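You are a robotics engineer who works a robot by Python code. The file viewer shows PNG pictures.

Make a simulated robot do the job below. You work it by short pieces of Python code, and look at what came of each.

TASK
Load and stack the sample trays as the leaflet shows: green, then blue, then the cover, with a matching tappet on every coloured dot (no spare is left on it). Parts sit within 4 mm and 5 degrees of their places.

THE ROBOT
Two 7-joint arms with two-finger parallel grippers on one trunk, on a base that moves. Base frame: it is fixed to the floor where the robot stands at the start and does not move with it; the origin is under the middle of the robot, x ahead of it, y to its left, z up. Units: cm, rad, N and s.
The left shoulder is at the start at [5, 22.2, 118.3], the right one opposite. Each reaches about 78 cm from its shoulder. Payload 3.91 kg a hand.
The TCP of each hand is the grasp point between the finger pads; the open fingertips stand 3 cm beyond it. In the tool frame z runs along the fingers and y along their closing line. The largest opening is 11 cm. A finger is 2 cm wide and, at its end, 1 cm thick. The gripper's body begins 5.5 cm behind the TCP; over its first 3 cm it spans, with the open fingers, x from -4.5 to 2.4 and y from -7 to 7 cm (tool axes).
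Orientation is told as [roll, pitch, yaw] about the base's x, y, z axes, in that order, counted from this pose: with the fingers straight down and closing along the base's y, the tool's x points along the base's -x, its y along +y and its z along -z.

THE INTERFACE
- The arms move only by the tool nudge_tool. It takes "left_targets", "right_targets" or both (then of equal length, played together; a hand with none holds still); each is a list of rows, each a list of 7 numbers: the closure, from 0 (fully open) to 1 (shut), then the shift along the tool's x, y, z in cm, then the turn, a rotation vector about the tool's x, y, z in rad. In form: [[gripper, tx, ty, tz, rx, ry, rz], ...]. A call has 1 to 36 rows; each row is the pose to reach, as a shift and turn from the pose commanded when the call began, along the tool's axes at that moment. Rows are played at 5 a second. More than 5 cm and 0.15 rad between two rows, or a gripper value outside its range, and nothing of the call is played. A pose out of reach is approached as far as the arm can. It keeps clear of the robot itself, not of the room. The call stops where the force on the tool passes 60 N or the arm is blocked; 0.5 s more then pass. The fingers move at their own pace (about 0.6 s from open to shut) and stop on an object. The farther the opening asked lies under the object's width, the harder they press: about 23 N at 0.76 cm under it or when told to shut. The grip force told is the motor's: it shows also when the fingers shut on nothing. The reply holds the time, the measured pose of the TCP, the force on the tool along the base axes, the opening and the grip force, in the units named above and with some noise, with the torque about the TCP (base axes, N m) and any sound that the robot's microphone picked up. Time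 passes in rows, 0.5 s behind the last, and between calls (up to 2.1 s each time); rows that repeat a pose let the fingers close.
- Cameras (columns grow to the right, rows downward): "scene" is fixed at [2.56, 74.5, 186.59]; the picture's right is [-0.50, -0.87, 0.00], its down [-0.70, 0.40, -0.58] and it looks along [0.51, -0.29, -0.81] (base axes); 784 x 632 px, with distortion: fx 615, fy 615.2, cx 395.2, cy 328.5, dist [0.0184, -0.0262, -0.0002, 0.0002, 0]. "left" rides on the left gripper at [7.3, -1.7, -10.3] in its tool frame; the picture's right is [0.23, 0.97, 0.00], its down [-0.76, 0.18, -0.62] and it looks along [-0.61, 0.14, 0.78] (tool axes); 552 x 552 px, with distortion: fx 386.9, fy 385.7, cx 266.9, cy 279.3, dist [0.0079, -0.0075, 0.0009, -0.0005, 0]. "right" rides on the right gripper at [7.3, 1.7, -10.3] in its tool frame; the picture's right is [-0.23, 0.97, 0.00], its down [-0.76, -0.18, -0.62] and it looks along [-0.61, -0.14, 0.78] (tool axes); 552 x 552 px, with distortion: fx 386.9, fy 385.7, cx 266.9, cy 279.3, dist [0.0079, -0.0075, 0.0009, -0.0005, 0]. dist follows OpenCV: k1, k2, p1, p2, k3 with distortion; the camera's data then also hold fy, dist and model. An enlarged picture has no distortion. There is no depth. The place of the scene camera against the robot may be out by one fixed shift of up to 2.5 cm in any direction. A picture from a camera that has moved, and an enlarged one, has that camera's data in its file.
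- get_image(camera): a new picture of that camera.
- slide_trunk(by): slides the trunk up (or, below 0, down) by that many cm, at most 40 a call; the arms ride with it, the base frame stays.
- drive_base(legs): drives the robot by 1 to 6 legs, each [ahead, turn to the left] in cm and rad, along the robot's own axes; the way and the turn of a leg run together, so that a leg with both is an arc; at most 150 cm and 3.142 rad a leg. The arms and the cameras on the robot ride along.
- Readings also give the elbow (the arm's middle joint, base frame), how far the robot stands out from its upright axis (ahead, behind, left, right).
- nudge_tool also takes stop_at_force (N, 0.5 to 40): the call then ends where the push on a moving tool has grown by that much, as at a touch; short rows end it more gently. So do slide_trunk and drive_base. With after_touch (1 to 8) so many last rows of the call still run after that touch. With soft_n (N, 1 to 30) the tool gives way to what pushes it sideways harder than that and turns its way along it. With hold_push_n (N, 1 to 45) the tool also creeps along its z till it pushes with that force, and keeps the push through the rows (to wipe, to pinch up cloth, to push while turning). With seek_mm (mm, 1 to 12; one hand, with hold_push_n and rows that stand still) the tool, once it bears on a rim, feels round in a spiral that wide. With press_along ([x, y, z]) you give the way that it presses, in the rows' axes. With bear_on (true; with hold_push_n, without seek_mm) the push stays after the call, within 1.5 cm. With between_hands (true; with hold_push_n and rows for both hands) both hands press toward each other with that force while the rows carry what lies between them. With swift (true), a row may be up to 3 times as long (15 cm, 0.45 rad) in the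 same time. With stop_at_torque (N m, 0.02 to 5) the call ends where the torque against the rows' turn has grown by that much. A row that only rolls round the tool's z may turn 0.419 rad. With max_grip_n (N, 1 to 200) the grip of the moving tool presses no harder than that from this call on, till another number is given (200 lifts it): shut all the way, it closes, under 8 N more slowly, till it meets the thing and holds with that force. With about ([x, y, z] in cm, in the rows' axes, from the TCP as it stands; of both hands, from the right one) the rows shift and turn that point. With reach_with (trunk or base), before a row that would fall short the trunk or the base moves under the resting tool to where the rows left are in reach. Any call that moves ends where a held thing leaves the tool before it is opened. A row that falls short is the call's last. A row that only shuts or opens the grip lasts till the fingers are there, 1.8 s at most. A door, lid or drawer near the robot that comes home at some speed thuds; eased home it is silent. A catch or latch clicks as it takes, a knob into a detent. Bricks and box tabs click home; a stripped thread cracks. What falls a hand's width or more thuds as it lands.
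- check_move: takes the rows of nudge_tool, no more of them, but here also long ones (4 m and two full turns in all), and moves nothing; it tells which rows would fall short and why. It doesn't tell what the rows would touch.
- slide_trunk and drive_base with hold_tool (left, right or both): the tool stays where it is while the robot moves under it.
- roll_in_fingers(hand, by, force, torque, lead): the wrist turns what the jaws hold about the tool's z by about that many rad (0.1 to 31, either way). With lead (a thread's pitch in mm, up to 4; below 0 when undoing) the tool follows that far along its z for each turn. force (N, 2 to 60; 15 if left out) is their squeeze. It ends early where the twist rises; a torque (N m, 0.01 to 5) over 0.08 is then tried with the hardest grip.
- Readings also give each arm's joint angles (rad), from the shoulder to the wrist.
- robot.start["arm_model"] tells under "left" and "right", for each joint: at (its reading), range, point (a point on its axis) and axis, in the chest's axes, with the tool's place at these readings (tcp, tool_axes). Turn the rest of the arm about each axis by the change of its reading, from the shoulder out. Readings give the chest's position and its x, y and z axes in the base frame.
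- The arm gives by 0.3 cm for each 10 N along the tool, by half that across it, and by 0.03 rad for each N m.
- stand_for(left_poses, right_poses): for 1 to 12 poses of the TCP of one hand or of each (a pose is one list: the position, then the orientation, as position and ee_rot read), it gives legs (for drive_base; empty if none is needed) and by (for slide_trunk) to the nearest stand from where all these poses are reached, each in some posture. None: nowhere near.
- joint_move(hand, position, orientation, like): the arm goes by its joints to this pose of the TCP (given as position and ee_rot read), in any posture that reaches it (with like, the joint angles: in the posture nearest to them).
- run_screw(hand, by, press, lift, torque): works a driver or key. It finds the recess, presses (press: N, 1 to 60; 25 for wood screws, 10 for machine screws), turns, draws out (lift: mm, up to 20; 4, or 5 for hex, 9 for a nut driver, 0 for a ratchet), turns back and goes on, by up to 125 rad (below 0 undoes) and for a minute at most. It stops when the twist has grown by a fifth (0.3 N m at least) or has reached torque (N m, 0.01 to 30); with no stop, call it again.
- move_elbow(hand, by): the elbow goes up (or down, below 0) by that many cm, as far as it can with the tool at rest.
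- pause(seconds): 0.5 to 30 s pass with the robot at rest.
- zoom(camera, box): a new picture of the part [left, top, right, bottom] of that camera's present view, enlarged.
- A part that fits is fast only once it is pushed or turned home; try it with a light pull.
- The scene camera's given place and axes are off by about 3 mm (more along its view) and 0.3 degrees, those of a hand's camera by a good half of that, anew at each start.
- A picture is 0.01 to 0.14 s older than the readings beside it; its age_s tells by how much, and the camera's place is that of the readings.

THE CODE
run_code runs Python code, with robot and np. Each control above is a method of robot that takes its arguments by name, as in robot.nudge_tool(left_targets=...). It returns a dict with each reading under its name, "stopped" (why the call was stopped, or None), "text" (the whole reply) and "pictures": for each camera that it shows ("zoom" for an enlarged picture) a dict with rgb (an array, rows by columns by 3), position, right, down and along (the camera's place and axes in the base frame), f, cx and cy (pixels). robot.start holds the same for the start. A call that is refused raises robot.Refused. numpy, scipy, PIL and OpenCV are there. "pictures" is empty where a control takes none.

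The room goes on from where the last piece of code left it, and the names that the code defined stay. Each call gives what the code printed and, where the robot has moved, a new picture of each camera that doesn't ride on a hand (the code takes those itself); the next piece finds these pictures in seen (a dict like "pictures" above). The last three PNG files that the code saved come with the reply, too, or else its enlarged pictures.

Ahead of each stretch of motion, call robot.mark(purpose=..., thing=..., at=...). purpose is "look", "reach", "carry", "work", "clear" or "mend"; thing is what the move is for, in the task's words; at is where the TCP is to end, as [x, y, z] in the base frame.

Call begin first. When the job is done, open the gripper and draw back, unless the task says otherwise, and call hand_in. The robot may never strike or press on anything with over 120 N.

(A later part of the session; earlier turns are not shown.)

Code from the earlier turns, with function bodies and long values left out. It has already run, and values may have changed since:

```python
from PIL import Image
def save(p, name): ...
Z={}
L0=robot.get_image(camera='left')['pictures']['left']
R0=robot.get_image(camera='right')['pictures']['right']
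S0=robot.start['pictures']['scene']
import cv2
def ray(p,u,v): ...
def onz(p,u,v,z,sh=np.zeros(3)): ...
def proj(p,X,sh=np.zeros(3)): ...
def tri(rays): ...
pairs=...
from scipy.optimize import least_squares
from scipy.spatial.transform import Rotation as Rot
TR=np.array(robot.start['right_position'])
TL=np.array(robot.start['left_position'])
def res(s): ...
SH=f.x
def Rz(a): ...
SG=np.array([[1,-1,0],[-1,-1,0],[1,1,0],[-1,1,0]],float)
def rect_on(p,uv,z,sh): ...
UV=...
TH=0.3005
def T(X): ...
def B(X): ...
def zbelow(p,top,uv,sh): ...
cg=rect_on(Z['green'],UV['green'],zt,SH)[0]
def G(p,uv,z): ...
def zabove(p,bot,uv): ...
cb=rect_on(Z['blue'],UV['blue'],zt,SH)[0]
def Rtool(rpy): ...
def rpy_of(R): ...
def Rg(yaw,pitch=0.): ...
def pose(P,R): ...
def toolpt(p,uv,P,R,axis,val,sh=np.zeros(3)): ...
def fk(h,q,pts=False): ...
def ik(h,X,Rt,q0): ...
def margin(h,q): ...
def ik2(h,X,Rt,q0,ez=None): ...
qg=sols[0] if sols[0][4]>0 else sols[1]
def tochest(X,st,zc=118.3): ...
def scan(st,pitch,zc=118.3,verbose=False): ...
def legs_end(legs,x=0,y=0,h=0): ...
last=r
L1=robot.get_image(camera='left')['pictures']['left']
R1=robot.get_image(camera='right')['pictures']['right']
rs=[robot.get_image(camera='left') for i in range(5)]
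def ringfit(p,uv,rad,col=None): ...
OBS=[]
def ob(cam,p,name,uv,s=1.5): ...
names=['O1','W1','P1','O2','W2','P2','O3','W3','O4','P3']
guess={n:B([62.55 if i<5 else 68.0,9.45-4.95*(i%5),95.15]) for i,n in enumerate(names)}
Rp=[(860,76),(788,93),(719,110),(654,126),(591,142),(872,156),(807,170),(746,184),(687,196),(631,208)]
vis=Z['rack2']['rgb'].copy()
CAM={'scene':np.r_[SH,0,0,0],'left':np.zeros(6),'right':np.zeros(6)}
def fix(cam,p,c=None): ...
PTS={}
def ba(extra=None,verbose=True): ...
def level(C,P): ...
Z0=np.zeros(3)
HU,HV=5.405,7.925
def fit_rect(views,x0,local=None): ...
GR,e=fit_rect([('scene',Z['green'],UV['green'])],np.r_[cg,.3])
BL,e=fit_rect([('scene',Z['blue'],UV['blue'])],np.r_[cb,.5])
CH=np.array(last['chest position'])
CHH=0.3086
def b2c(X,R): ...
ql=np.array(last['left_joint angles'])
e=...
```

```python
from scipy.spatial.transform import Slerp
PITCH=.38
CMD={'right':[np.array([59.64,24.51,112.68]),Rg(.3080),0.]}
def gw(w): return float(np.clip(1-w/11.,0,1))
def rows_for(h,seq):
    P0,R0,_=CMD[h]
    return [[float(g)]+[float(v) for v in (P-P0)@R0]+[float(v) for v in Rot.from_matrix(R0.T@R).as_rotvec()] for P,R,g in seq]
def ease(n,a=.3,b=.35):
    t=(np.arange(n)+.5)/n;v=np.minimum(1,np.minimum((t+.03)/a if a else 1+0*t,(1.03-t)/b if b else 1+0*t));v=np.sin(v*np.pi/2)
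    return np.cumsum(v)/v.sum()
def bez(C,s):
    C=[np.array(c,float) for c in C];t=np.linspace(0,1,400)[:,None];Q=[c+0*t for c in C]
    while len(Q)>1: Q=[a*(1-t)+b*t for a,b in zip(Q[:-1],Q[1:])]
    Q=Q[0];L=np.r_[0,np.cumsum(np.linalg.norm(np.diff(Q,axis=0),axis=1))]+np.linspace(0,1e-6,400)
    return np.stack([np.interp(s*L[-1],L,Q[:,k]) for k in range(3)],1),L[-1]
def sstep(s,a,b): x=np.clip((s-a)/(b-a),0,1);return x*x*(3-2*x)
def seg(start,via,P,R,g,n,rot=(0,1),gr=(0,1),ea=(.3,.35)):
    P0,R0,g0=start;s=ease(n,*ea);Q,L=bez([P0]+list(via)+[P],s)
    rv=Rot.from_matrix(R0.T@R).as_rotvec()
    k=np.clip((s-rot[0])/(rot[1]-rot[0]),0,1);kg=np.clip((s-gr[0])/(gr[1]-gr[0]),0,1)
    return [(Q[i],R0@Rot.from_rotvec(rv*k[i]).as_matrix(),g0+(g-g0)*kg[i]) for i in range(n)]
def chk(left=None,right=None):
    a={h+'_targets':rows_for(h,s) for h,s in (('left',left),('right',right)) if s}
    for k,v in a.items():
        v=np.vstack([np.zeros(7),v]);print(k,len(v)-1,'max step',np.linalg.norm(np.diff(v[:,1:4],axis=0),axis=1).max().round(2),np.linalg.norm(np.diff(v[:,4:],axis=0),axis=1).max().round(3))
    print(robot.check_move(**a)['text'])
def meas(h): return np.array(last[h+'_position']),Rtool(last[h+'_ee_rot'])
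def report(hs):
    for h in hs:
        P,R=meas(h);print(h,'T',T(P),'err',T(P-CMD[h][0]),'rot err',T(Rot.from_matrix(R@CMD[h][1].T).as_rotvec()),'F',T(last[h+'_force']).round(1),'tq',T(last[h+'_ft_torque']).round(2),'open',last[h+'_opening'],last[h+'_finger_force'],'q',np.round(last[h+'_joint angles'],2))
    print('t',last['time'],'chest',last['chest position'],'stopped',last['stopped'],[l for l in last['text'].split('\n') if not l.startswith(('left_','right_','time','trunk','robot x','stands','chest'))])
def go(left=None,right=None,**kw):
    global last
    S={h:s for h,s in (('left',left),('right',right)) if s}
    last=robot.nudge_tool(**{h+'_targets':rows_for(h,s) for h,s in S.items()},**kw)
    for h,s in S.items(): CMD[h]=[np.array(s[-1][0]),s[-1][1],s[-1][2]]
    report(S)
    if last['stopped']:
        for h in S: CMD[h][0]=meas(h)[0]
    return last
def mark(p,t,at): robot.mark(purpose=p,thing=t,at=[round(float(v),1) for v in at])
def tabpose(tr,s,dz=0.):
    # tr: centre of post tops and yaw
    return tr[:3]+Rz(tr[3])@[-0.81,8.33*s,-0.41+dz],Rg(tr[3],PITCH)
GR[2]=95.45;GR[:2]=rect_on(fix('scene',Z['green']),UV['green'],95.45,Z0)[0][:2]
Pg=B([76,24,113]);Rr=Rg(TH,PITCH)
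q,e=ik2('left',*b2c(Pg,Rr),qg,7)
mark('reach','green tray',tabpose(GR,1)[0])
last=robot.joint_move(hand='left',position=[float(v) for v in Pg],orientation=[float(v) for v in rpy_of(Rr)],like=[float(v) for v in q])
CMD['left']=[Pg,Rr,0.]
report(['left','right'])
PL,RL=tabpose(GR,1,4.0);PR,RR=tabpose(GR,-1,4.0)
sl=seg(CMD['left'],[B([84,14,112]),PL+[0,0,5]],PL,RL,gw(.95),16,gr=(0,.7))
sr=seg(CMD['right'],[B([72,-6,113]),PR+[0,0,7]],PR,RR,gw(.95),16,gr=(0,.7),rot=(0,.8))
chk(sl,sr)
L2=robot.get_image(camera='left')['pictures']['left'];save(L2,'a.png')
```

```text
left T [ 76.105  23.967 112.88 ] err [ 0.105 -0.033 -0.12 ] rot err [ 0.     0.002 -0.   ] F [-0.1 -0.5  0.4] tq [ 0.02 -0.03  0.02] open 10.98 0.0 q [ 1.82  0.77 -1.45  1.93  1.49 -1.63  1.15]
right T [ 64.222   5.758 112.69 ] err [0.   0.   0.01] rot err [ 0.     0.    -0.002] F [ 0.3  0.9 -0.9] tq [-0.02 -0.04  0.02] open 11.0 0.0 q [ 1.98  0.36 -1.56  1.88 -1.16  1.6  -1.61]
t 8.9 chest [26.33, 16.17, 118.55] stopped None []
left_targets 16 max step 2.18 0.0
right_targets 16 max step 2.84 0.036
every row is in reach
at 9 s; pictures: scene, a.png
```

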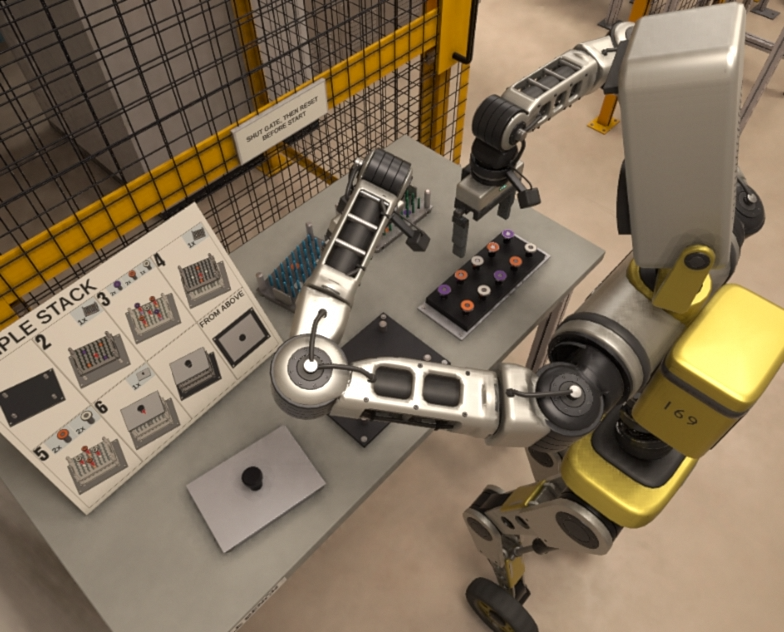

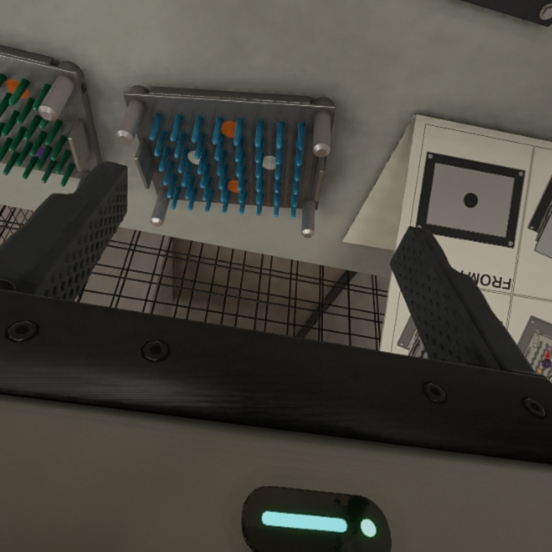

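```python
Z['L2a']=robot.zoom(camera='left',box=[30,10,350,330])['pictures']['zoom']; save(Z['L2a'],'a.png')
sl=seg(CMD['left'],[B([84,14,112]),PL+[0,0,5]],PL,RL,gw(.95),14,gr=(0,.7))
sr=seg(CMD['right'],[B([72,-6,113]),PR+[0,0,7]],PR,RR,gw(.95),14,gr=(0,.7),rot=(0,.8))
go(sl,sr)
def look(box=None,hs=('left','right'),name='lr.png'):
    o={h:(robot.get_image(camera=h)['pictures'][h] if box is None else robot.zoom(camera=h,box=box[h] if isinstance(box,dict) else box)['pictures']['zoom']) for h in hs}
    Image.fromarray(np.hstack([o[h]['rgb'] for h in hs])).save(name);return o
V3=look(name='b.png')
V3z=look([126,60,426,360],name='c.png')
```

```text
left T [92.57  7.81 98.97] err [ 0.033 -0.066 -0.07 ] rot err [ 0.003 -0.001  0.001] F [1.  0.2 0.5] tq [0.   0.01 0.01] open 1.0 0.2 q [ 1.54 -0.02 -1.59  0.83  1.26 -1.28  0.89]
right T [92.46  -8.897 99.   ] err [-0.129 -0.112 -0.04 ] rot err [0.002 0.002 0.002] F [ 0.2 -0.2  0.6] tq [-0.01 -0.02 -0.02] open 1.02 0.0 q [ 1.62  0.48 -1.74  1.2  -1.74  1.17 -2.36]
t 12.2 chest [26.52, 16.3, 118.93] stopped None ["left joints allow a turn about the tool's z of: [3.84, -2.094]", "right joints allow a turn about the tool's z of: [5.411, -0.524]"]
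at 12 s; pictures: scene, a.png, b.png, c.png
```

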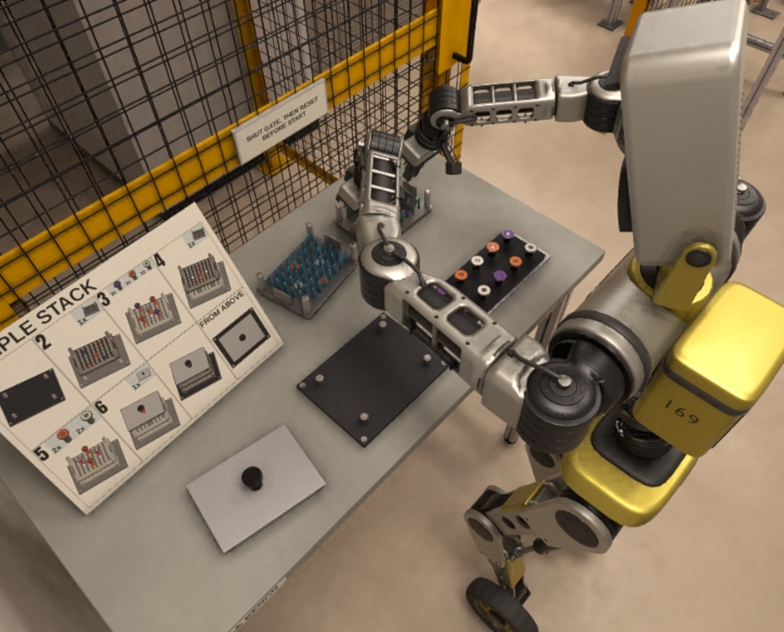

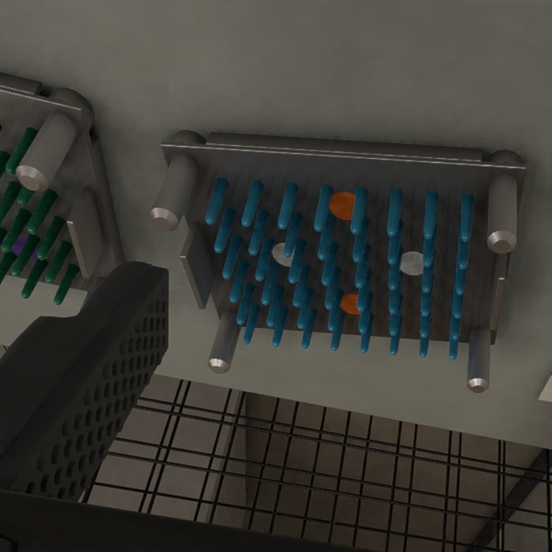

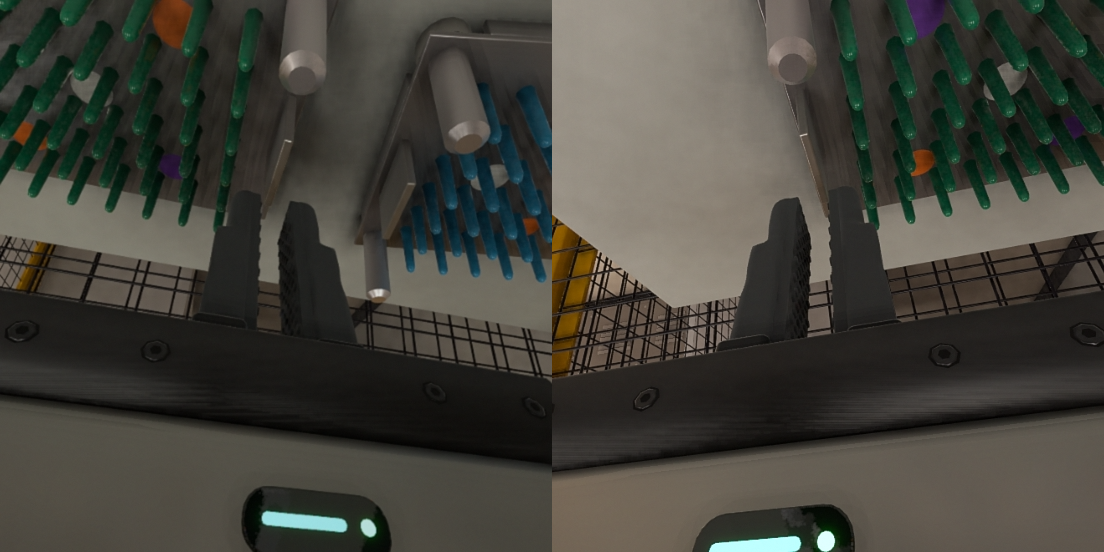

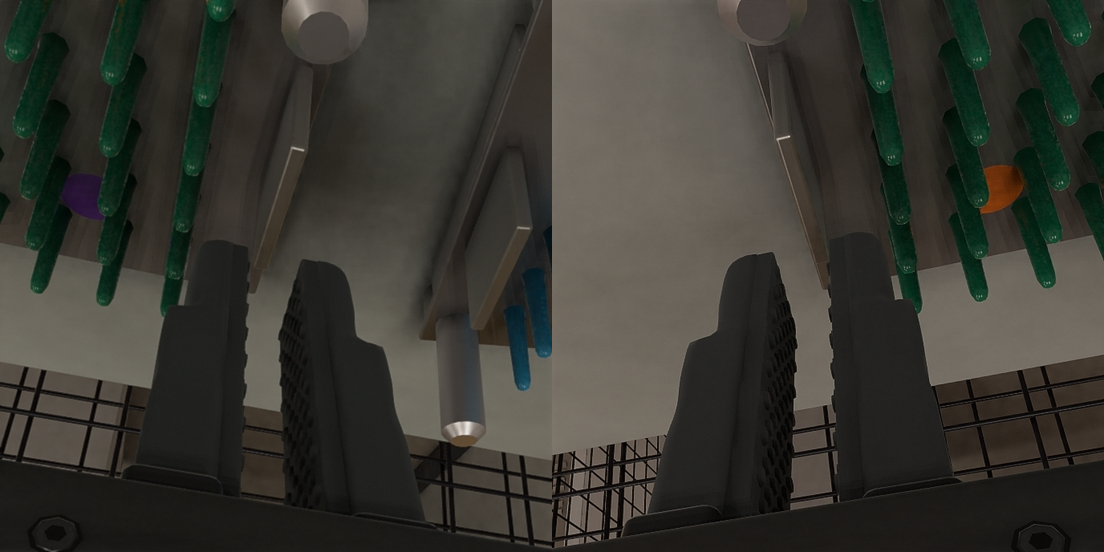

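```python
for pre,n in (('g','green'),('b','blue')):
    for k,uv in zip('ABCD',UV[n]): ob('scene',Z[n],pre+k,uv)
for k,uv in dict(bB=(162,218),bD=(501,243),bA=(217,366),bC=(479,387),gD=(30,180)).items(): ob('left',Z['L2a'],k,uv)
for k,uv in dict(gD=(321,36),gLn=(296,149),gLf=(258,268),bA=(463,440)).items(): ob('left',V3z['left'],k,uv,3)
ob('left',V3['left'],'bB',(468,141),2)
for k,uv in dict(gB=(211,18),gRn=(231,138)).items(): ob('right',V3z['right'],k,uv,3)
ob('scene',Z['g1'],'gLn',(358,354),2);ob('scene',Z['g1'],'gLf',(221,262),2);ob('scene',Z['g2'],'gRn',(486,272),2)
ob('scene',Z['g2'],'gA',(228,74),2);ob('scene',Z['g1'],'gC',(105,103),2)
def level(C,P):
    r=[]
    for g in (['A','B','C','D'],names,['cv0','cv1','cv2','cv3'],['b','c','d'],[a+b for a in 'gb' for b in 'ABCD'],['gLn','gLf','gRn']):
        z=np.array([P[n][2] for n in g]);r+=list((z-z.mean())/.02)
    for pre in ('','g','b'):
        for a,b,L in (('A','B',2*HU),('C','D',2*HU),('A','C',2*HV),('B','D',2*HV)):
            if pre: r.append((np.linalg.norm(P[pre+a]-P[pre+b])-np.linalg.norm(P[a]-P[b]))/.02)
    return r
ba(level)
for n in ['A','B','C','D','O1','W2','P3','cv0','gA','gB','gC','gD','gLn','gLf','gRn','bA','bB','bC','bD']: print(n,T(PTS[n]))
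# camera-derived tool pose (nominal mount)
def mount(h):
    s=-1 if h=='left' else 1
    out=[]
    for p,P,rpy in MNT[h]:
        R=Rtool(rpy);M=np.stack([p['right'],p['down'],p['along']],1);out.append(np.r_[(p['position']-np.array(P))@R,Rot.from_matrix(R.T@M).as_rotvec()])
    return np.array(out)
MNT={'left':[(L0,TL,robot.start['left_ee_rot']),(L1,[48.97,61.05,117.26],[.001,0,.311]),(L2,B([76.105,23.967,112.88]),rpy_of(Rg(TH,PITCH))),(V3['left'],last['left_position'],last['left_ee_rot'])],
     'right':[(R0,TR,robot.start['right_ee_rot']),(R1,[59.64,24.51,112.67],[0,0,.306]),(V3['right'],last['right_position'],last['right_ee_rot'])]}
for h in MNT: print(mount(h))
for h,uvs in (('left',[(247,250),(300,263),(240,490),(313,510)]),('right',[(222,254),(278,240),(203,512),(286,495)])):
    p=fix(h,V3z[h]);print(h,[toolpt(p,uv,CMD[h][0],CMD[h][1],0,1.0).round(2).tolist() for uv in uvs])
print((PTS['gLn']-CMD['left'][0])@Rz(GR[3]),(PTS['gLf']-CMD['left'][0])@Rz(GR[3]),(PTS['gRn']-CMD['right'][0])@Rz(GR[3]))
```

```text
('scene', {'B': [51.8, 0.9], 'A': [-0.1, -7.9], 'C': [-82.6, 14.0], 'b': [-6.0, 0.6], 'd': [-1.0, 24.4], 'c': [-0.2, -0.1], 'D': [-0.2, 1.4]})
('left', {'B': [-115.5, 1.8], 'A': [-51.1, -35.8], 'C': [-61.4, -1.0], 'b': [-53.0, -1.8], 'd': [-102.3, 2.0], 'c': [-80.1, -51.3]})
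('left', {'D': [15.1, 517.7], 'C': [82.6, 346.8], 'A': [219.8, 369.7], 'c': [51.0, 265.7]})
('right', {'A': [-147.7, -7.5], 'rs1': [2.1, -25.3], 'rs2': [7.9, 2.0]})
('scene', {'cv0': [0.1, -2.4], 'cv1': [3.8, -0.8], 'cv2': [-0.6, -2.6], 'cv3': [1.2, 8.7]})
('left', {'cv0': [102.9, -1.8], 'cv1': [50.5, 144.9], 'cv2': [5.5, -39.0], 'cv3': [-32.9, 66.0]})
('right', {'O1': [3.1, 21.5], 'W1': [-0.1, 6.2], 'P1': [0.6, 0.9], 'O2': [-0.8, 0.5], 'P2': [-3.7, 0.4], 'O3': [0.2, -0.3], 'W3': [1.0, -1.0], 'O4': [0.5, -4.2], 'P3': [-0.6, -1.7], 'W2': [-11.5, 1.0]})
('scene', {'O1': [1.2, -0.2], 'W1': [31.0, 0.9], 'P1': [15.0, 0.4], 'O2': [-1.4, 5.2], 'P2': [-0.7, 15.8], 'O3': [0.1, -0.7], 'W3': [0.7, -10.8], 'O4': [0.2, -8.0], 'P3': [-3.9, -0.6], 'W2': [-17.2, 4.8]})
('left', {'O1': [-2.2, -3.2], 'W1': [35.5, -20.5], 'rs1': [-2.3, 1.6], 'rs2': [-0.2, -6.3]})
('scene', {'rs1': [-34.2, -28.5], 'rs2': [0.3, -4.9]})
('scene', {'gA': [-1.0, 591.6], 'gB': [-0.7, 33.7], 'gC': [58.2, -2.0], 'gD': [-76.9, -1.1]})
('scene', {'bA': [-0.9, -39.8], 'bB': [7.8, -50.6], 'bC': [-2.5, 6.3], 'bD': [28.6, -11.0]})
('left', {'bB': [2.6, 86.8], 'bD': [-56.0, 49.6], 'bA': [30.9, 1.6], 'bC': [-4.5, -6.1], 'gD': [102.2, 119.4]})
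('left', {'gD': [-0.3, -1.9], 'gLn': [-1.1, -2.4], 'gLf': [-0.6, 107.6], 'bA': [-1.4, 8.3]})
('left', {'bB': [4.5, -0.6]})
('right', {'gB': [3.0, 193.0], 'gRn': [1.7, 2.9]})
('scene', {'gLn': [-16.4, -0.1], 'gLf': [1.5, 2.7], 'gC': [112.8, -4.6]})
('scene', {'gRn': [-0.6, -0.2], 'gA': [-0.3, 1048.2]})
{'scene': [-0.7754, -0.3882, -4.7185, -0.6598, 0.1473, 0.4796], 'left': [66.9266, -27.5403, -29.6014, -0.1776, -0.4456, 0.3689], 'right': [47.0349, -50.4908, -40.8298, -0.5079, 0.0943, 0.4007]} cost 16423.68759299328
A [ 23.966  73.006 112.499]
B [ 16.694  75.283 112.45 ]
C [ 31.395  81.935 112.452]
D [ 23.302  83.936 112.451]
O1 [ 15.272  68.849 113.101]
W2 [ 10.504  61.09  113.31 ]
P3 [ 13.136  60.103 113.598]
cv0 [35.136 94.121 84.133]
gA [24.835 66.696 83.287]
gB [22.343 54.467 89.978]
gC [32.527 59.483 97.78 ]
gD [30.52  61.628 89.983]
gLn [30.783 61.475 90.067]
gLf [32.715 60.687 89.918]
gRn [24.253 53.597 90.019]
bA [38.845 61.503 88.973]
bB [31.384 62.45  89.952]
bC [43.68  72.001 89.982]
bD [35.385 72.879 89.962]
[[  7.134  -1.856 -10.158  -0.57   -0.45    1.289]
 [  7.408  -1.863 -10.232  -0.566  -0.451   1.289]
 [  7.311  -1.763 -10.35   -0.568  -0.448   1.287]
 [  7.314  -1.771 -10.325  -0.567  -0.45    1.287]]
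[[  7.212   1.573 -10.25   -0.477  -0.603   1.722]
 [  7.249   1.587 -10.12   -0.478  -0.603   1.721]
 [  7.221   1.581 -10.224  -0.481  -0.603   1.724]]
left [[1.0, 25.06, 69.31], [1.0, 33.51, 63.19], [1.0, 27.49, 26.28], [1.0, 35.88, 22.47]]
right [[1.0, 50.24, 29.83], [1.0, 55.87, 27.85], [1.0, 38.77, 6.89], [1.0, 46.61, 4.8]]
[-61.587  53.793  -8.973] [-59.657  52.999  -9.122] [-68.141  62.594  -9.021]
at 12 s; pictures: none, as the robot has not moved
```

```python
CAM.update({'scene': np.array([0.6085, -1.2904, -2.3382, 0.0003, -0.0025, -0.0026]), 'left': np.array([-0.1768, -0.0857, -0.1684, 0.0016, -0.0018, -0.0013]), 'right': np.array([0.1213, 0.0186, 0.0842, -0.0005, 0.0004, 0.0002])})
PTS.clear()
INIT={'gA':GR[:3]+Rz(GR[3])@[HU,-HV,0],'gC':GR[:3]+Rz(GR[3])@[HU,HV,0]}
def ba(extra=None,verbose=True):
    ns=sorted({o[2] for o in OBS if sum(1 for k in OBS if k[2]==o[2])>1});ob_=[o for o in OBS if o[2] in ns]
    X0=[PTS[n] if n in PTS else INIT[n] if n in INIT else tri([ray(fix(o[0],o[1]),*o[3]) for o in ob_ if o[2]==n])[0] for n in ns]
    pics=[]
    for o in ob_:
        if not any(o[1] is p[1] for p in pics): pics.append((o[0],o[1]))
    grp=[[o for o in ob_ if o[1] is p[1]] for p in pics]
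    keys=sorted({(c,)+tuple(p['position']) for c,p in pics if c!='scene'});nk=len(keys)
    def un(x): return dict(scene=x[:6],left=x[6:12],right=x[12:18]),dict(zip(keys,x[18:18+6*nk].reshape(-1,6))),dict(zip(ns,x[18+6*nk:].reshape(-1,3)))
    def res(x,det=False):
        C,N,P=un(x);r=[];D=[]
        for (cam,p),g in zip(pics,grp):
            c=C[cam]+N.get((cam,)+tuple(p['position']),0)
            e=proj(fix(cam,p,c),np.array([P[o[2]] for o in g]))-np.array([o[3] for o in g])
            r+=list((e/np.array([o[4] for o in g])[:,None]).ravel());D.append((cam,{o[2]:k.round(1).tolist() for o,k in zip(g,e)}))
        if det: return D
        r+=list(C['scene'][:3]/2)+list(C['scene'][3:]/.004)
        for h in ('left','right'): r+=list(C[h][:3]/.15)+list(C[h][3:]/.0025)
        for n in N.values(): r+=list(n[:3]/.06)+list(n[3:]/.0012)
        if extra: r+=list(extra(C,P))
        return np.array(r)
    f=least_squares(res,np.r_[CAM['scene'],CAM['left'],CAM['right'],np.zeros(6*nk),np.ravel(X0)],x_scale='jac',loss='soft_l1',f_scale=2,max_nfev=40)
    C,N,P=un(f.x);CAM.update(C);PTS.update(P);ba.N=N
    if verbose:
        for d in res(f.x,True): print(d)
    print({k:v.round(4).tolist() for k,v in C.items()},'cost',f.cost)
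ba(level)
for n in ['A','B','C','D','O1','W2','P3','cv0','gA','gB','gC','gD','gLn','gLf','gRn','bA','bB','bC','bD']: print(n,T(PTS[n]))
def fixn(h,p): return fix(h,p,CAM[h]+ba.N.get((h,)+tuple(p['position']),0))
for h,uvs in (('left',[(247,250),(300,263),(240,490),(313,510)]),('right',[(222,254),(278,240),(203,512),(286,495)])):
    p=fixn(h,V3z[h]);print(h,[toolpt(p,uv,CMD[h][0],CMD[h][1],0,1.0).round(2).tolist() for uv in uvs])
print((PTS['gLn']-CMD['left'][0])@Rz(GR[3]),(PTS['gLf']-CMD['left'][0])@Rz(GR[3]),(PTS['gRn']-CMD['right'][0])@Rz(GR[3]))
```

```text
('scene', {'B': [0.5, 0.6], 'A': [0.2, 0.5], 'C': [0.1, 0.6], 'b': [-0.4, -0.4], 'd': [0.2, -0.4], 'c': [0.2, -0.5], 'D': [0.8, 0.5]})
('left', {'B': [0.6, -0.1], 'A': [-0.4, 1.9], 'C': [0.9, -0.4], 'b': [-0.0, -0.7], 'd': [0.5, -0.0], 'c': [-0.2, -0.9]})
('left', {'D': [-0.3, 0.1], 'C': [-1.0, 1.8], 'A': [0.4, -0.2], 'c': [0.6, 0.4]})
('right', {'A': [-0.5, 0.2], 'rs1': [-0.5, -0.4], 'rs2': [0.0, 0.3]})
('scene', {'cv0': [-0.9, -1.1], 'cv1': [0.3, 0.2], 'cv2': [-0.5, -0.1], 'cv3': [0.4, 0.1]})
('left', {'cv0': [0.4, -1.6], 'cv1': [-0.0, 0.3], 'cv2': [-0.3, -0.8], 'cv3': [0.3, 0.6]})
('right', {'O1': [-0.0, 0.0], 'W1': [0.1, 0.0], 'P1': [0.3, -0.1], 'O2': [-0.0, 0.1], 'P2': [0.1, 0.1], 'O3': [-0.0, -0.0], 'W3': [0.1, -0.0], 'O4': [0.0, -0.0], 'P3': [0.0, 0.1], 'W2': [-0.4, 0.0]})
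('scene', {'O1': [-0.3, 0.0], 'W1': [-0.4, 0.2], 'P1': [0.4, -0.5], 'O2': [0.1, 0.2], 'P2': [0.3, -0.0], 'O3': [-0.1, -0.0], 'W3': [0.1, -0.1], 'O4': [0.0, -0.1], 'P3': [0.1, 0.2], 'W2': [-0.4, 0.2]})
('left', {'O1': [-0.1, -0.6], 'W1': [-0.7, -0.2], 'rs1': [-0.1, 0.6], 'rs2': [0.1, 0.0]})
('scene', {'rs1': [-0.3, 0.7], 'rs2': [0.3, 0.2]})
('scene', {'gA': [-0.6, -0.2], 'gB': [-0.4, -0.5], 'gC': [-0.5, 0.1], 'gD': [-0.7, 0.0]})
('scene', {'bA': [0.6, 0.1], 'bB': [0.4, 0.1], 'bC': [0.5, 0.9], 'bD': [-1.0, -0.3]})
('left', {'bB': [-0.7, 1.1], 'bD': [0.3, 0.1], 'bA': [0.2, 0.3], 'bC': [-0.4, -0.5], 'gD': [-0.7, -0.6]})
('left', {'gD': [0.3, -0.3], 'gLn': [0.3, 1.0], 'gLf': [1.6, -2.2], 'bA': [0.6, -1.2]})
('left', {'bB': [-0.1, 0.7]})
('right', {'gB': [-0.0, -0.8], 'gRn': [-1.0, -0.2]})
('scene', {'gLn': [0.4, 0.1], 'gLf': [-0.2, -1.0], 'gC': [0.5, -0.6]})
('scene', {'gRn': [-0.5, 0.3], 'gA': [0.4, 0.7]})
{'scene': [0.3532, -1.1951, -1.9941, 0.001, -0.004, -0.0025], 'left': [-0.0796, -0.0111, -0.21, 0.0006, -0.0028, -0.0018], 'right': [0.0478, 0.0739, 0.0823, -0.0018, 0.0005, -0.0]} cost 14.961866847303998
A [72.322 21.85  92.951]
B [61.423 21.796 92.954]
C [72.262 37.78  92.951]
D [61.379 37.687 92.953]
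O1 [63.111  8.778 94.181]
W2 [ 63.136 -11.196  94.178]
P3 [ 68.765 -11.237  94.178]
cv0 [70.888 47.449 90.779]
gA [99.183 -8.473 95.428]
gB [88.283 -8.49  95.426]
gC [99.117  7.459 95.424]
gD [88.235  7.401 95.427]
gLn [91.782  7.854 93.812]
gLf [95.559  7.899 93.812]
gRn [91.796 -8.954 93.814]
bA [99.492 15.33  95.428]
bB [88.818 13.111 95.422]
bC [96.302 30.938 95.43 ]
bD [85.651 28.68  95.424]
left [[1.0, -0.69, 2.87], [1.0, 0.43, 2.8], [1.0, -0.68, -3.93], [1.0, 0.28, -4.07]]
right [[1.0, -0.72, 2.86], [1.0, 0.44, 2.94], [1.0, -0.7, -4.15], [1.0, 0.36, -4.1]]
[-0.754 -0.018 -5.228] [ 3.022  0.014 -5.228] [-0.794 -0.166 -5.226]
at 12 s; pictures: none, as the robot has not moved
```

```python
Rt=Rz(GR[3])
PL=CMD['left'][0]+Rt@[.3,.14,-4.0];PR=CMD['right'][0]+Rt@[.3,-.02,-4.0]
mark('reach','green tray',PL)
sl=seg(CMD['left'],[PL+[0,0,3.6],PL+[0,0,2.5]],PL,RL,gw(.95),8);sr=seg(CMD['right'],[PR+[0,0,3.6],PR+[0,0,2.5]],PR,RR,gw(.95),8)
go(sl,sr,stop_at_force=6)
if not last['stopped']:
    go([(PL,RL,1.)]*2,[(PR,RR,1.)]*2)
V4=look(name='b.png')
```

```text
left T [92.84  8.04 95.03] err [ 0.004  0.024 -0.01 ] rot err [ 0.003 -0.002  0.001] F [ 0.3  1.4 -0.3] tq [0.01 0.02 0.01] open 1.0 0.1 q [ 1.46 -0.03 -1.61  0.78  1.23 -1.22  0.88]
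right T [92.796 -8.927 94.96 ] err [-0.093 -0.123 -0.08 ] rot err [ 0.003 -0.001  0.001] F [0.3 0.2 0.3] tq [-0.03 -0.01  0.04] open 1.02 0.1 q [ 1.55  0.46 -1.76  1.16 -1.77  1.09 -2.36]
t 14.4 chest [26.53, 16.31, 118.93] stopped None ["left joints allow a turn about the tool's z of: [3.84, -2.094]", "right joints allow a turn about the tool's z of: [5.411, -0.524]"]
left T [92.817  7.932 95.1  ] err [-0.019 -0.084  0.06 ] rot err [ 0.001 -0.002 -0.001] F [-1.2 -0.8  0.1] tq [ 0.01 -0.08 -0.07] open 0.39 23.1 q [ 1.46 -0.03 -1.61  0.78  1.23 -1.22  0.87]
right T [92.795 -8.896 94.94 ] err [-0.094 -0.092 -0.1  ] rot err [ 0.001 -0.001 -0.001] F [-0.1  1.3 -0.2] tq [-0.01 -0.12 -0.06] open 0.38 23.3 q [ 1.55  0.46 -1.77  1.16 -1.77  1.1  -2.35]
t 15.1 chest [26.53, 16.29, 118.93] stopped None ["left joints allow a turn about the tool's z of: [3.84, -2.094]", "right joints allow a turn about the tool's z of: [5.411, -0.524]"]
at 15 s; pictures: scene, b.png
```

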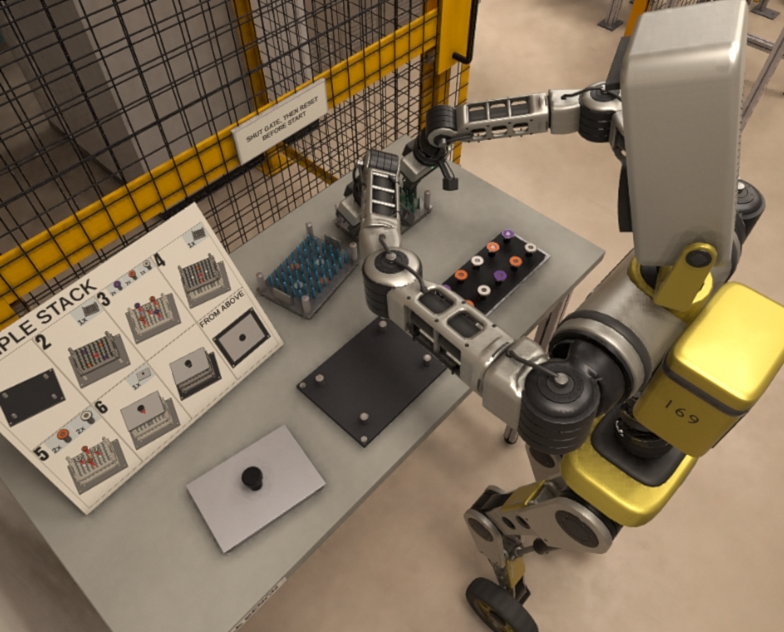

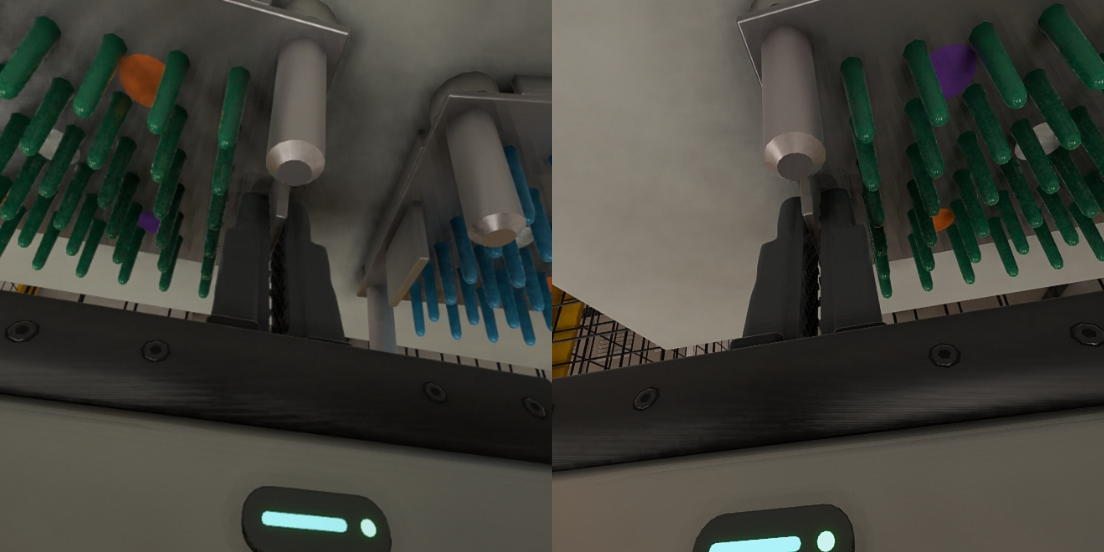

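```python
def rectpose(pre):
    P=np.array([PTS[pre+k] for k in 'ABCD']);c=P.mean(0);L=SG*[HU,HV,0];Q=P-c
    return np.r_[c,np.arctan2((L[:,0]*Q[:,1]-L[:,1]*Q[:,0]).sum(),(L[:,:2]*Q[:,:2]).sum())]
HU,HV=5.445,7.955
GR=rectpose('g');BL=rectpose('b');BA=rectpose('');print(GR,BL,BA)
def grab(tr): return {h:((CMD[h][0]-tr[:3])@Rz(tr[3]),Rz(-tr[3])@CMD[h][1]) for h in ('left','right')}
def carry(rel,tr0,via,tr1,n,rot=(0,1),g=1.,ea=(.3,.35)):
    S=seg((tr0[:3],Rz(tr0[3]),g),via,tr1[:3],Rz(tr1[3]),g,n,rot=rot,ea=ea)
    return [[(P+R@rel[h][0],R@rel[h][1],g) for P,R,_ in S] for h in ('left','right')],S
REL=grab(GR);print(REL)
HOV=np.r_[BA[:2],GR[2]+4.8,BA[3]]
up=np.array([0,0,1.])
(sl,sr),S=carry(REL,GR,[GR[:3]+up*9,GR[:3]+up*11,B([78,6,105]),HOV[:3]+up*5,HOV[:3]+up*4],HOV,28,ea=(.35,.35))
print(np.array([T(s[0]) for s in S]).round(1).tolist())
chk(sl,sr)
```

```text
[89.661 27.234 95.426  0.304] [81.902 48.427 95.426  0.503] [55.037 48.23  92.953  0.305]
{'left': (array([-0.838,  8.545, -0.386]), array([[-0.929,  0.   ,  0.371],
       [ 0.   ,  1.   , -0.   ],
       [-0.371,  0.   , -0.929]])), 'right': (array([-0.845, -8.275, -0.386]), array([[-0.929,  0.   ,  0.371],
       [ 0.   ,  1.   , -0.   ],
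       [-0.371,  0.   , -0.929]]))}
[[93.7, -0.5, 95.9], [93.7, -0.5, 96.7], [93.7, -0.5, 97.8], [93.6, -0.5, 99.2], [93.2, -0.2, 100.8], [92.3, 0.3, 102.3], [90.9, 1.3, 103.4], [89.3, 2.5, 104.1], [87.6, 3.9, 104.5], [86.0, 5.3, 104.7], [84.4, 6.8, 104.9], [82.9, 8.4, 105.0], [81.4, 10.0, 105.0], [79.9, 11.6, 105.0], [78.4, 13.2, 105.0], [77.0, 14.9, 105.0], [75.7, 16.6, 104.9], [74.3, 18.3, 104.8], [73.0, 20.1, 104.7], [71.8, 21.8, 104.5], [70.6, 23.6, 104.3], [69.5, 25.3, 104.0], [68.5, 26.8, 103.7], [67.7, 28.2, 103.2], [67.1, 29.2, 102.4], [66.9, 29.7, 101.5], [66.8, 29.8, 100.7], [66.8, 29.8, 100.2]]
left_targets 28 max step 2.19 0.0
right_targets 28 max step 2.19 0.0
every row is in reach
at 15 s; pictures: scene
```

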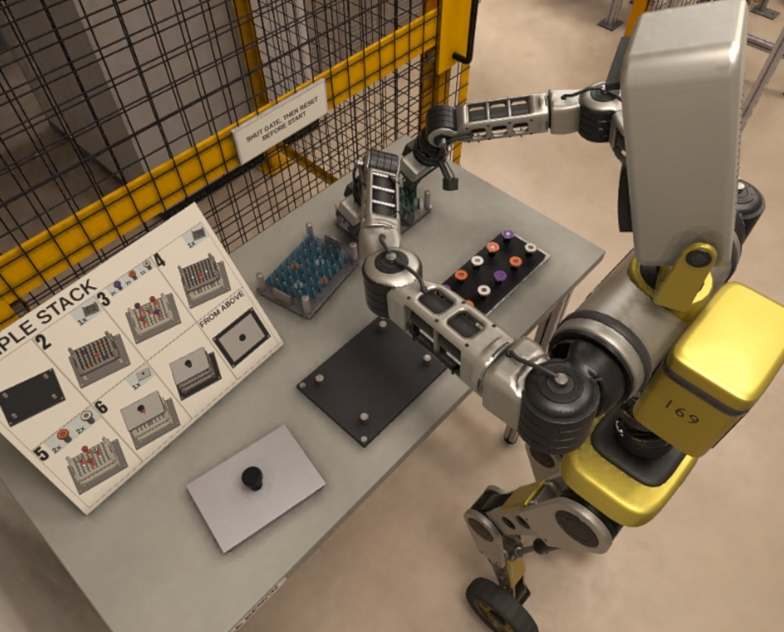

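```python
mark('carry','green tray',sl[-1][0]-up*2.5)
go(sl,sr)
V5=look(name='b.png')
Z['h1']=robot.zoom(camera='scene',box=[280,270,470,455])['pictures']['zoom']; save(Z['h1'],'c.png')
```

```text
left T [66.102 38.311 99.9  ] err [ 0.131 -0.009  0.06 ] rot err [ 0.004 -0.003  0.001] F [ 1.7  1.4 -1.5] tq [-0.01 -0.11 -0.02] open 0.39 22.9 q [ 1.52  1.48 -1.57  2.39  1.22 -1.31  0.94]
right T [66.143 21.484 99.69 ] err [ 0.106 -0.015 -0.15 ] rot err [-0.     0.002 -0.   ] F [ 0.2 -0.7 -2.1] tq [-0.02  0.14  0.05] open 0.38 23.2 q [ 1.73 -0.2  -1.73  1.63 -1.79  1.47 -1.28]
t 21.1 chest [26.55, 16.27, 118.68] stopped None ["left joints allow a turn about the tool's z of: [3.84, -1.92]", "right joints allow a turn about the tool's z of: [4.538, -1.745]"]
at 21 s; pictures: scene, b.png, c.png
```

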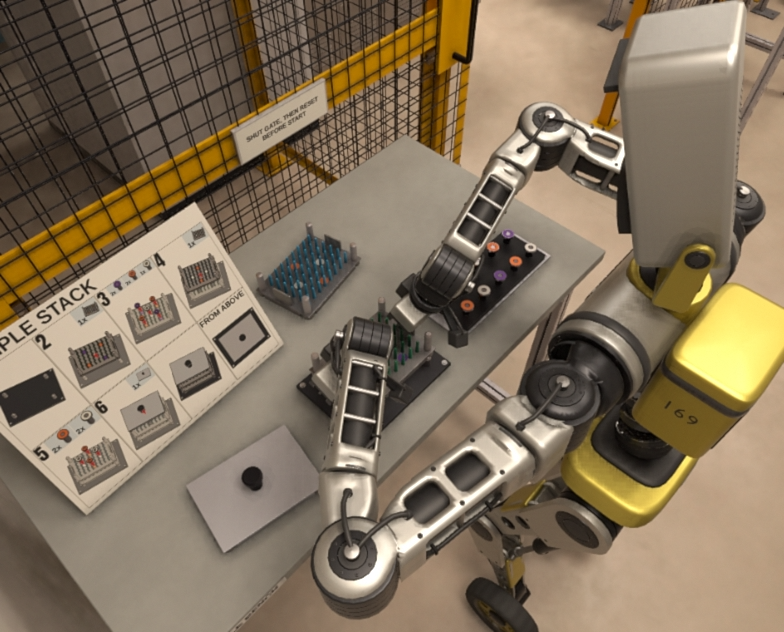

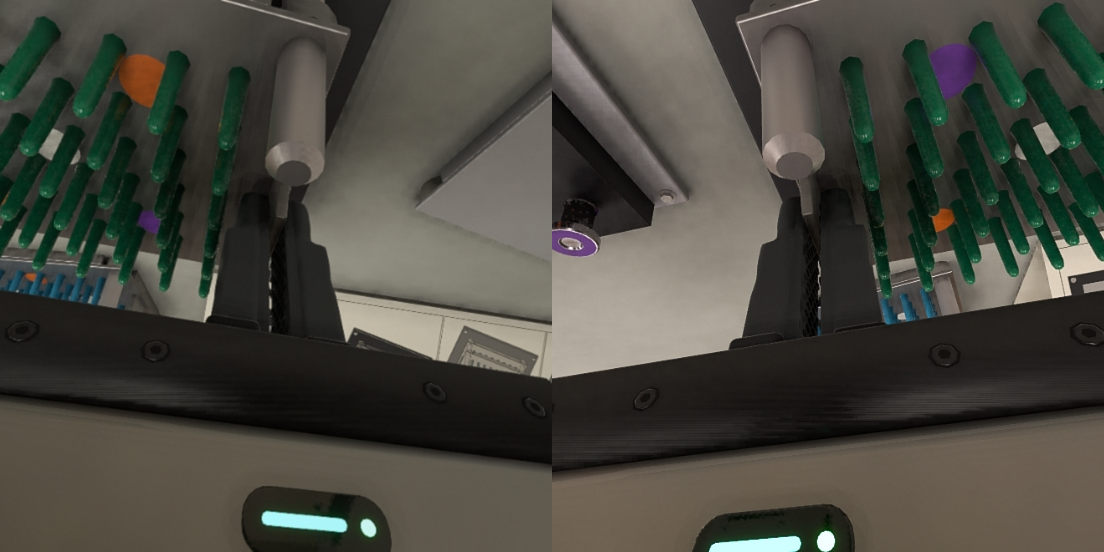

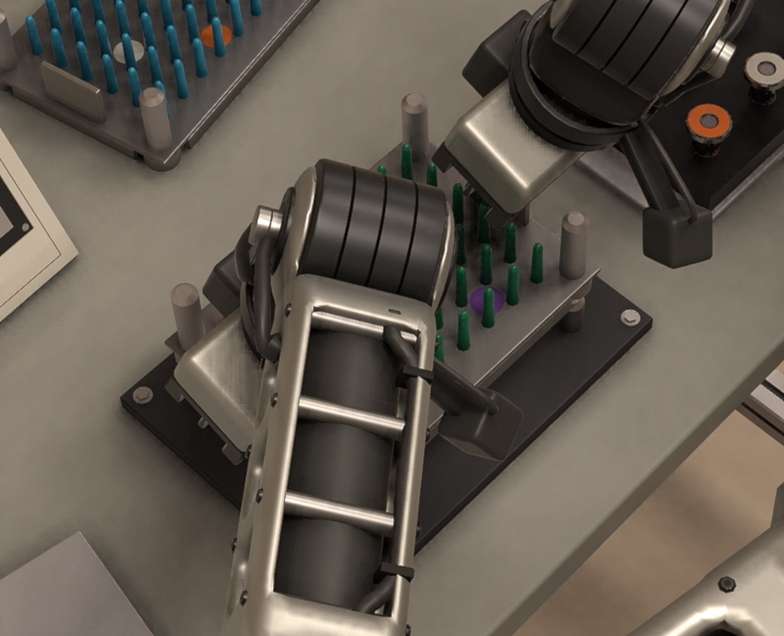

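```python
def zoomat(X,half=22,cam='scene'):
    uv=proj(fix('scene',S0),X)[0];b=[int(uv[0]-half*1.24),int(uv[1]-half),int(uv[0]+half*1.24),int(uv[1]+half)]
    return robot.zoom(camera='scene',box=b)['pictures']['zoom']
def overlay(cam,p,pts,col=(0,255,0),im=None):
    im=p['rgb'].copy() if im is None else im
    for u,v in proj(fix(cam,p),np.array(pts)):
        if abs(u)<5000 and abs(v)<5000: cv2.drawMarker(im,(int(round(u)),int(round(v))),col,cv2.MARKER_CROSS,9,1)
    return im
p=fix('scene',Z['h1'])
for k,uv in dict(A=(414,101),B=(574,218),C=(184,291)).items(): print(k,T(onz(p,*uv,HOV[2]-.05)-PTS[k]))
pz=zoomat(PTS['B']+up*3,30)
Image.fromarray(overlay('scene',pz,[PTS['B']+up*d for d in (0,HOV[2]-BA[2],HOV[2]-BA[2]-4.4)])).save('a.png')
ims=[overlay(h,V5[h],[PTS[k]+up*(HOV[2]-BA[2]) for k in 'ABCD']+[PTS['rs2'],PTS['P2'],PTS['cv0']]) for h in ('left','right')]
Image.fromarray(np.hstack(ims)).save('b.png')
```

```text
A [-0.037  0.216  7.225]
B [0.096 0.169 7.222]
C [-0.005  0.107  7.225]
at 21 s; pictures: a.png, b.png
```

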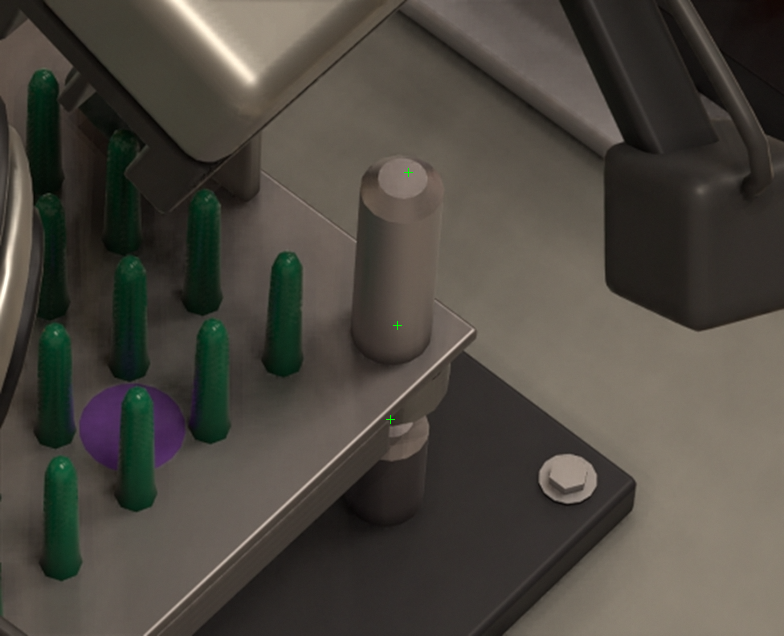

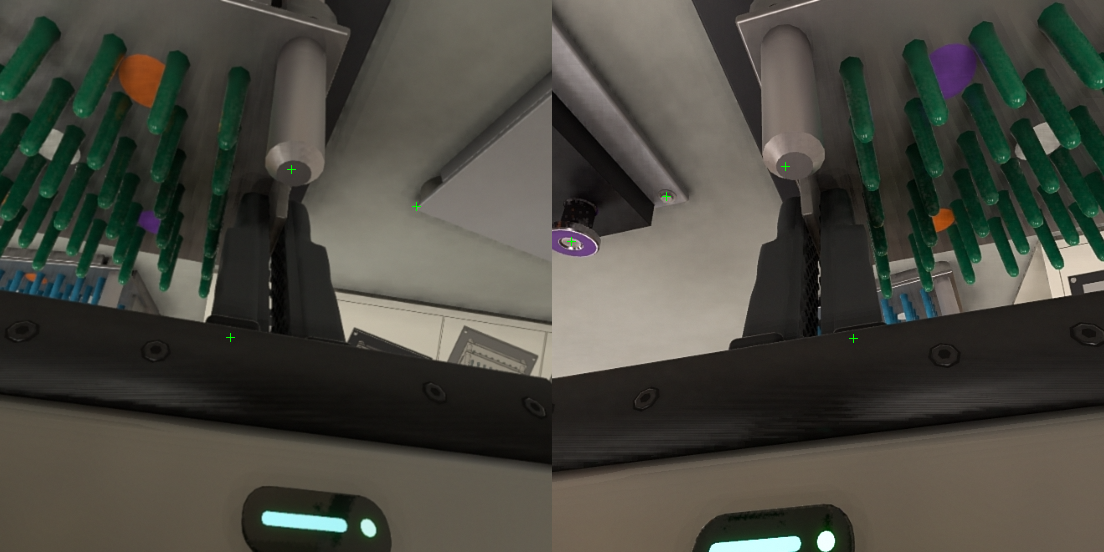

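```python
T1=HOV.copy();T1[:3]+=B([-.03,-.14,-4.1])
(sl,sr),S=carry(REL,HOV,[T1[:3]+up*3.9,T1[:3]+up*3.5],T1,14,ea=(.1,.3))
go(sl,sr,stop_at_force=5)
print('went down',HOV[2]+REL['left'][0][2]-meas('left')[0][2],HOV[2]+REL['right'][0][2]-meas('right')[0][2])
V6=look(name='b.png')
pz=zoomat(PTS['B']+up*2,30)
Image.fromarray(overlay('scene',pz,[PTS['B']+up*d for d in (0,3,4,5)])).save('a.png')
```

```text
left T [65.963 38.301 97.46 ] err [0.022 0.122 1.72 ] rot err [ 0.001 -0.005 -0.003] F [-0.4  0.7 -2.3] tq [-0.05 -0.05  0.  ] open 0.39 22.7 q [ 1.46  1.47 -1.61  2.38  1.14 -1.25  0.97]
right T [65.995 21.311 97.45 ] err [-0.012 -0.049  1.71 ] rot err [-0.     0.001 -0.002] F [ 0.6 -0.3 -2.1] tq [-0.01  0.03 -0.04] open 0.38 23.8 q [ 1.69 -0.2  -1.78  1.63 -1.83  1.43 -1.26]
t 23.6 chest [26.53, 16.27, 118.65] stopped stopped in row 10 (right hand): the force on the tool changed by as much as was asked; the commanded pose now lies on the row's line, as far along as the tool got ["left joints allow a turn about the tool's z of: [3.84, -1.92]", "right joints allow a turn about the tool's z of: [4.538, -1.745]", "stopped in row 10 (right hand): the force on the tool changed by as much as was asked; the commanded pose now lies on the row's line, as far along as the tool got"]
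went down 2.3800000000000097 2.3900000000000006
at 24 s; pictures: scene, b.png, a.png
```

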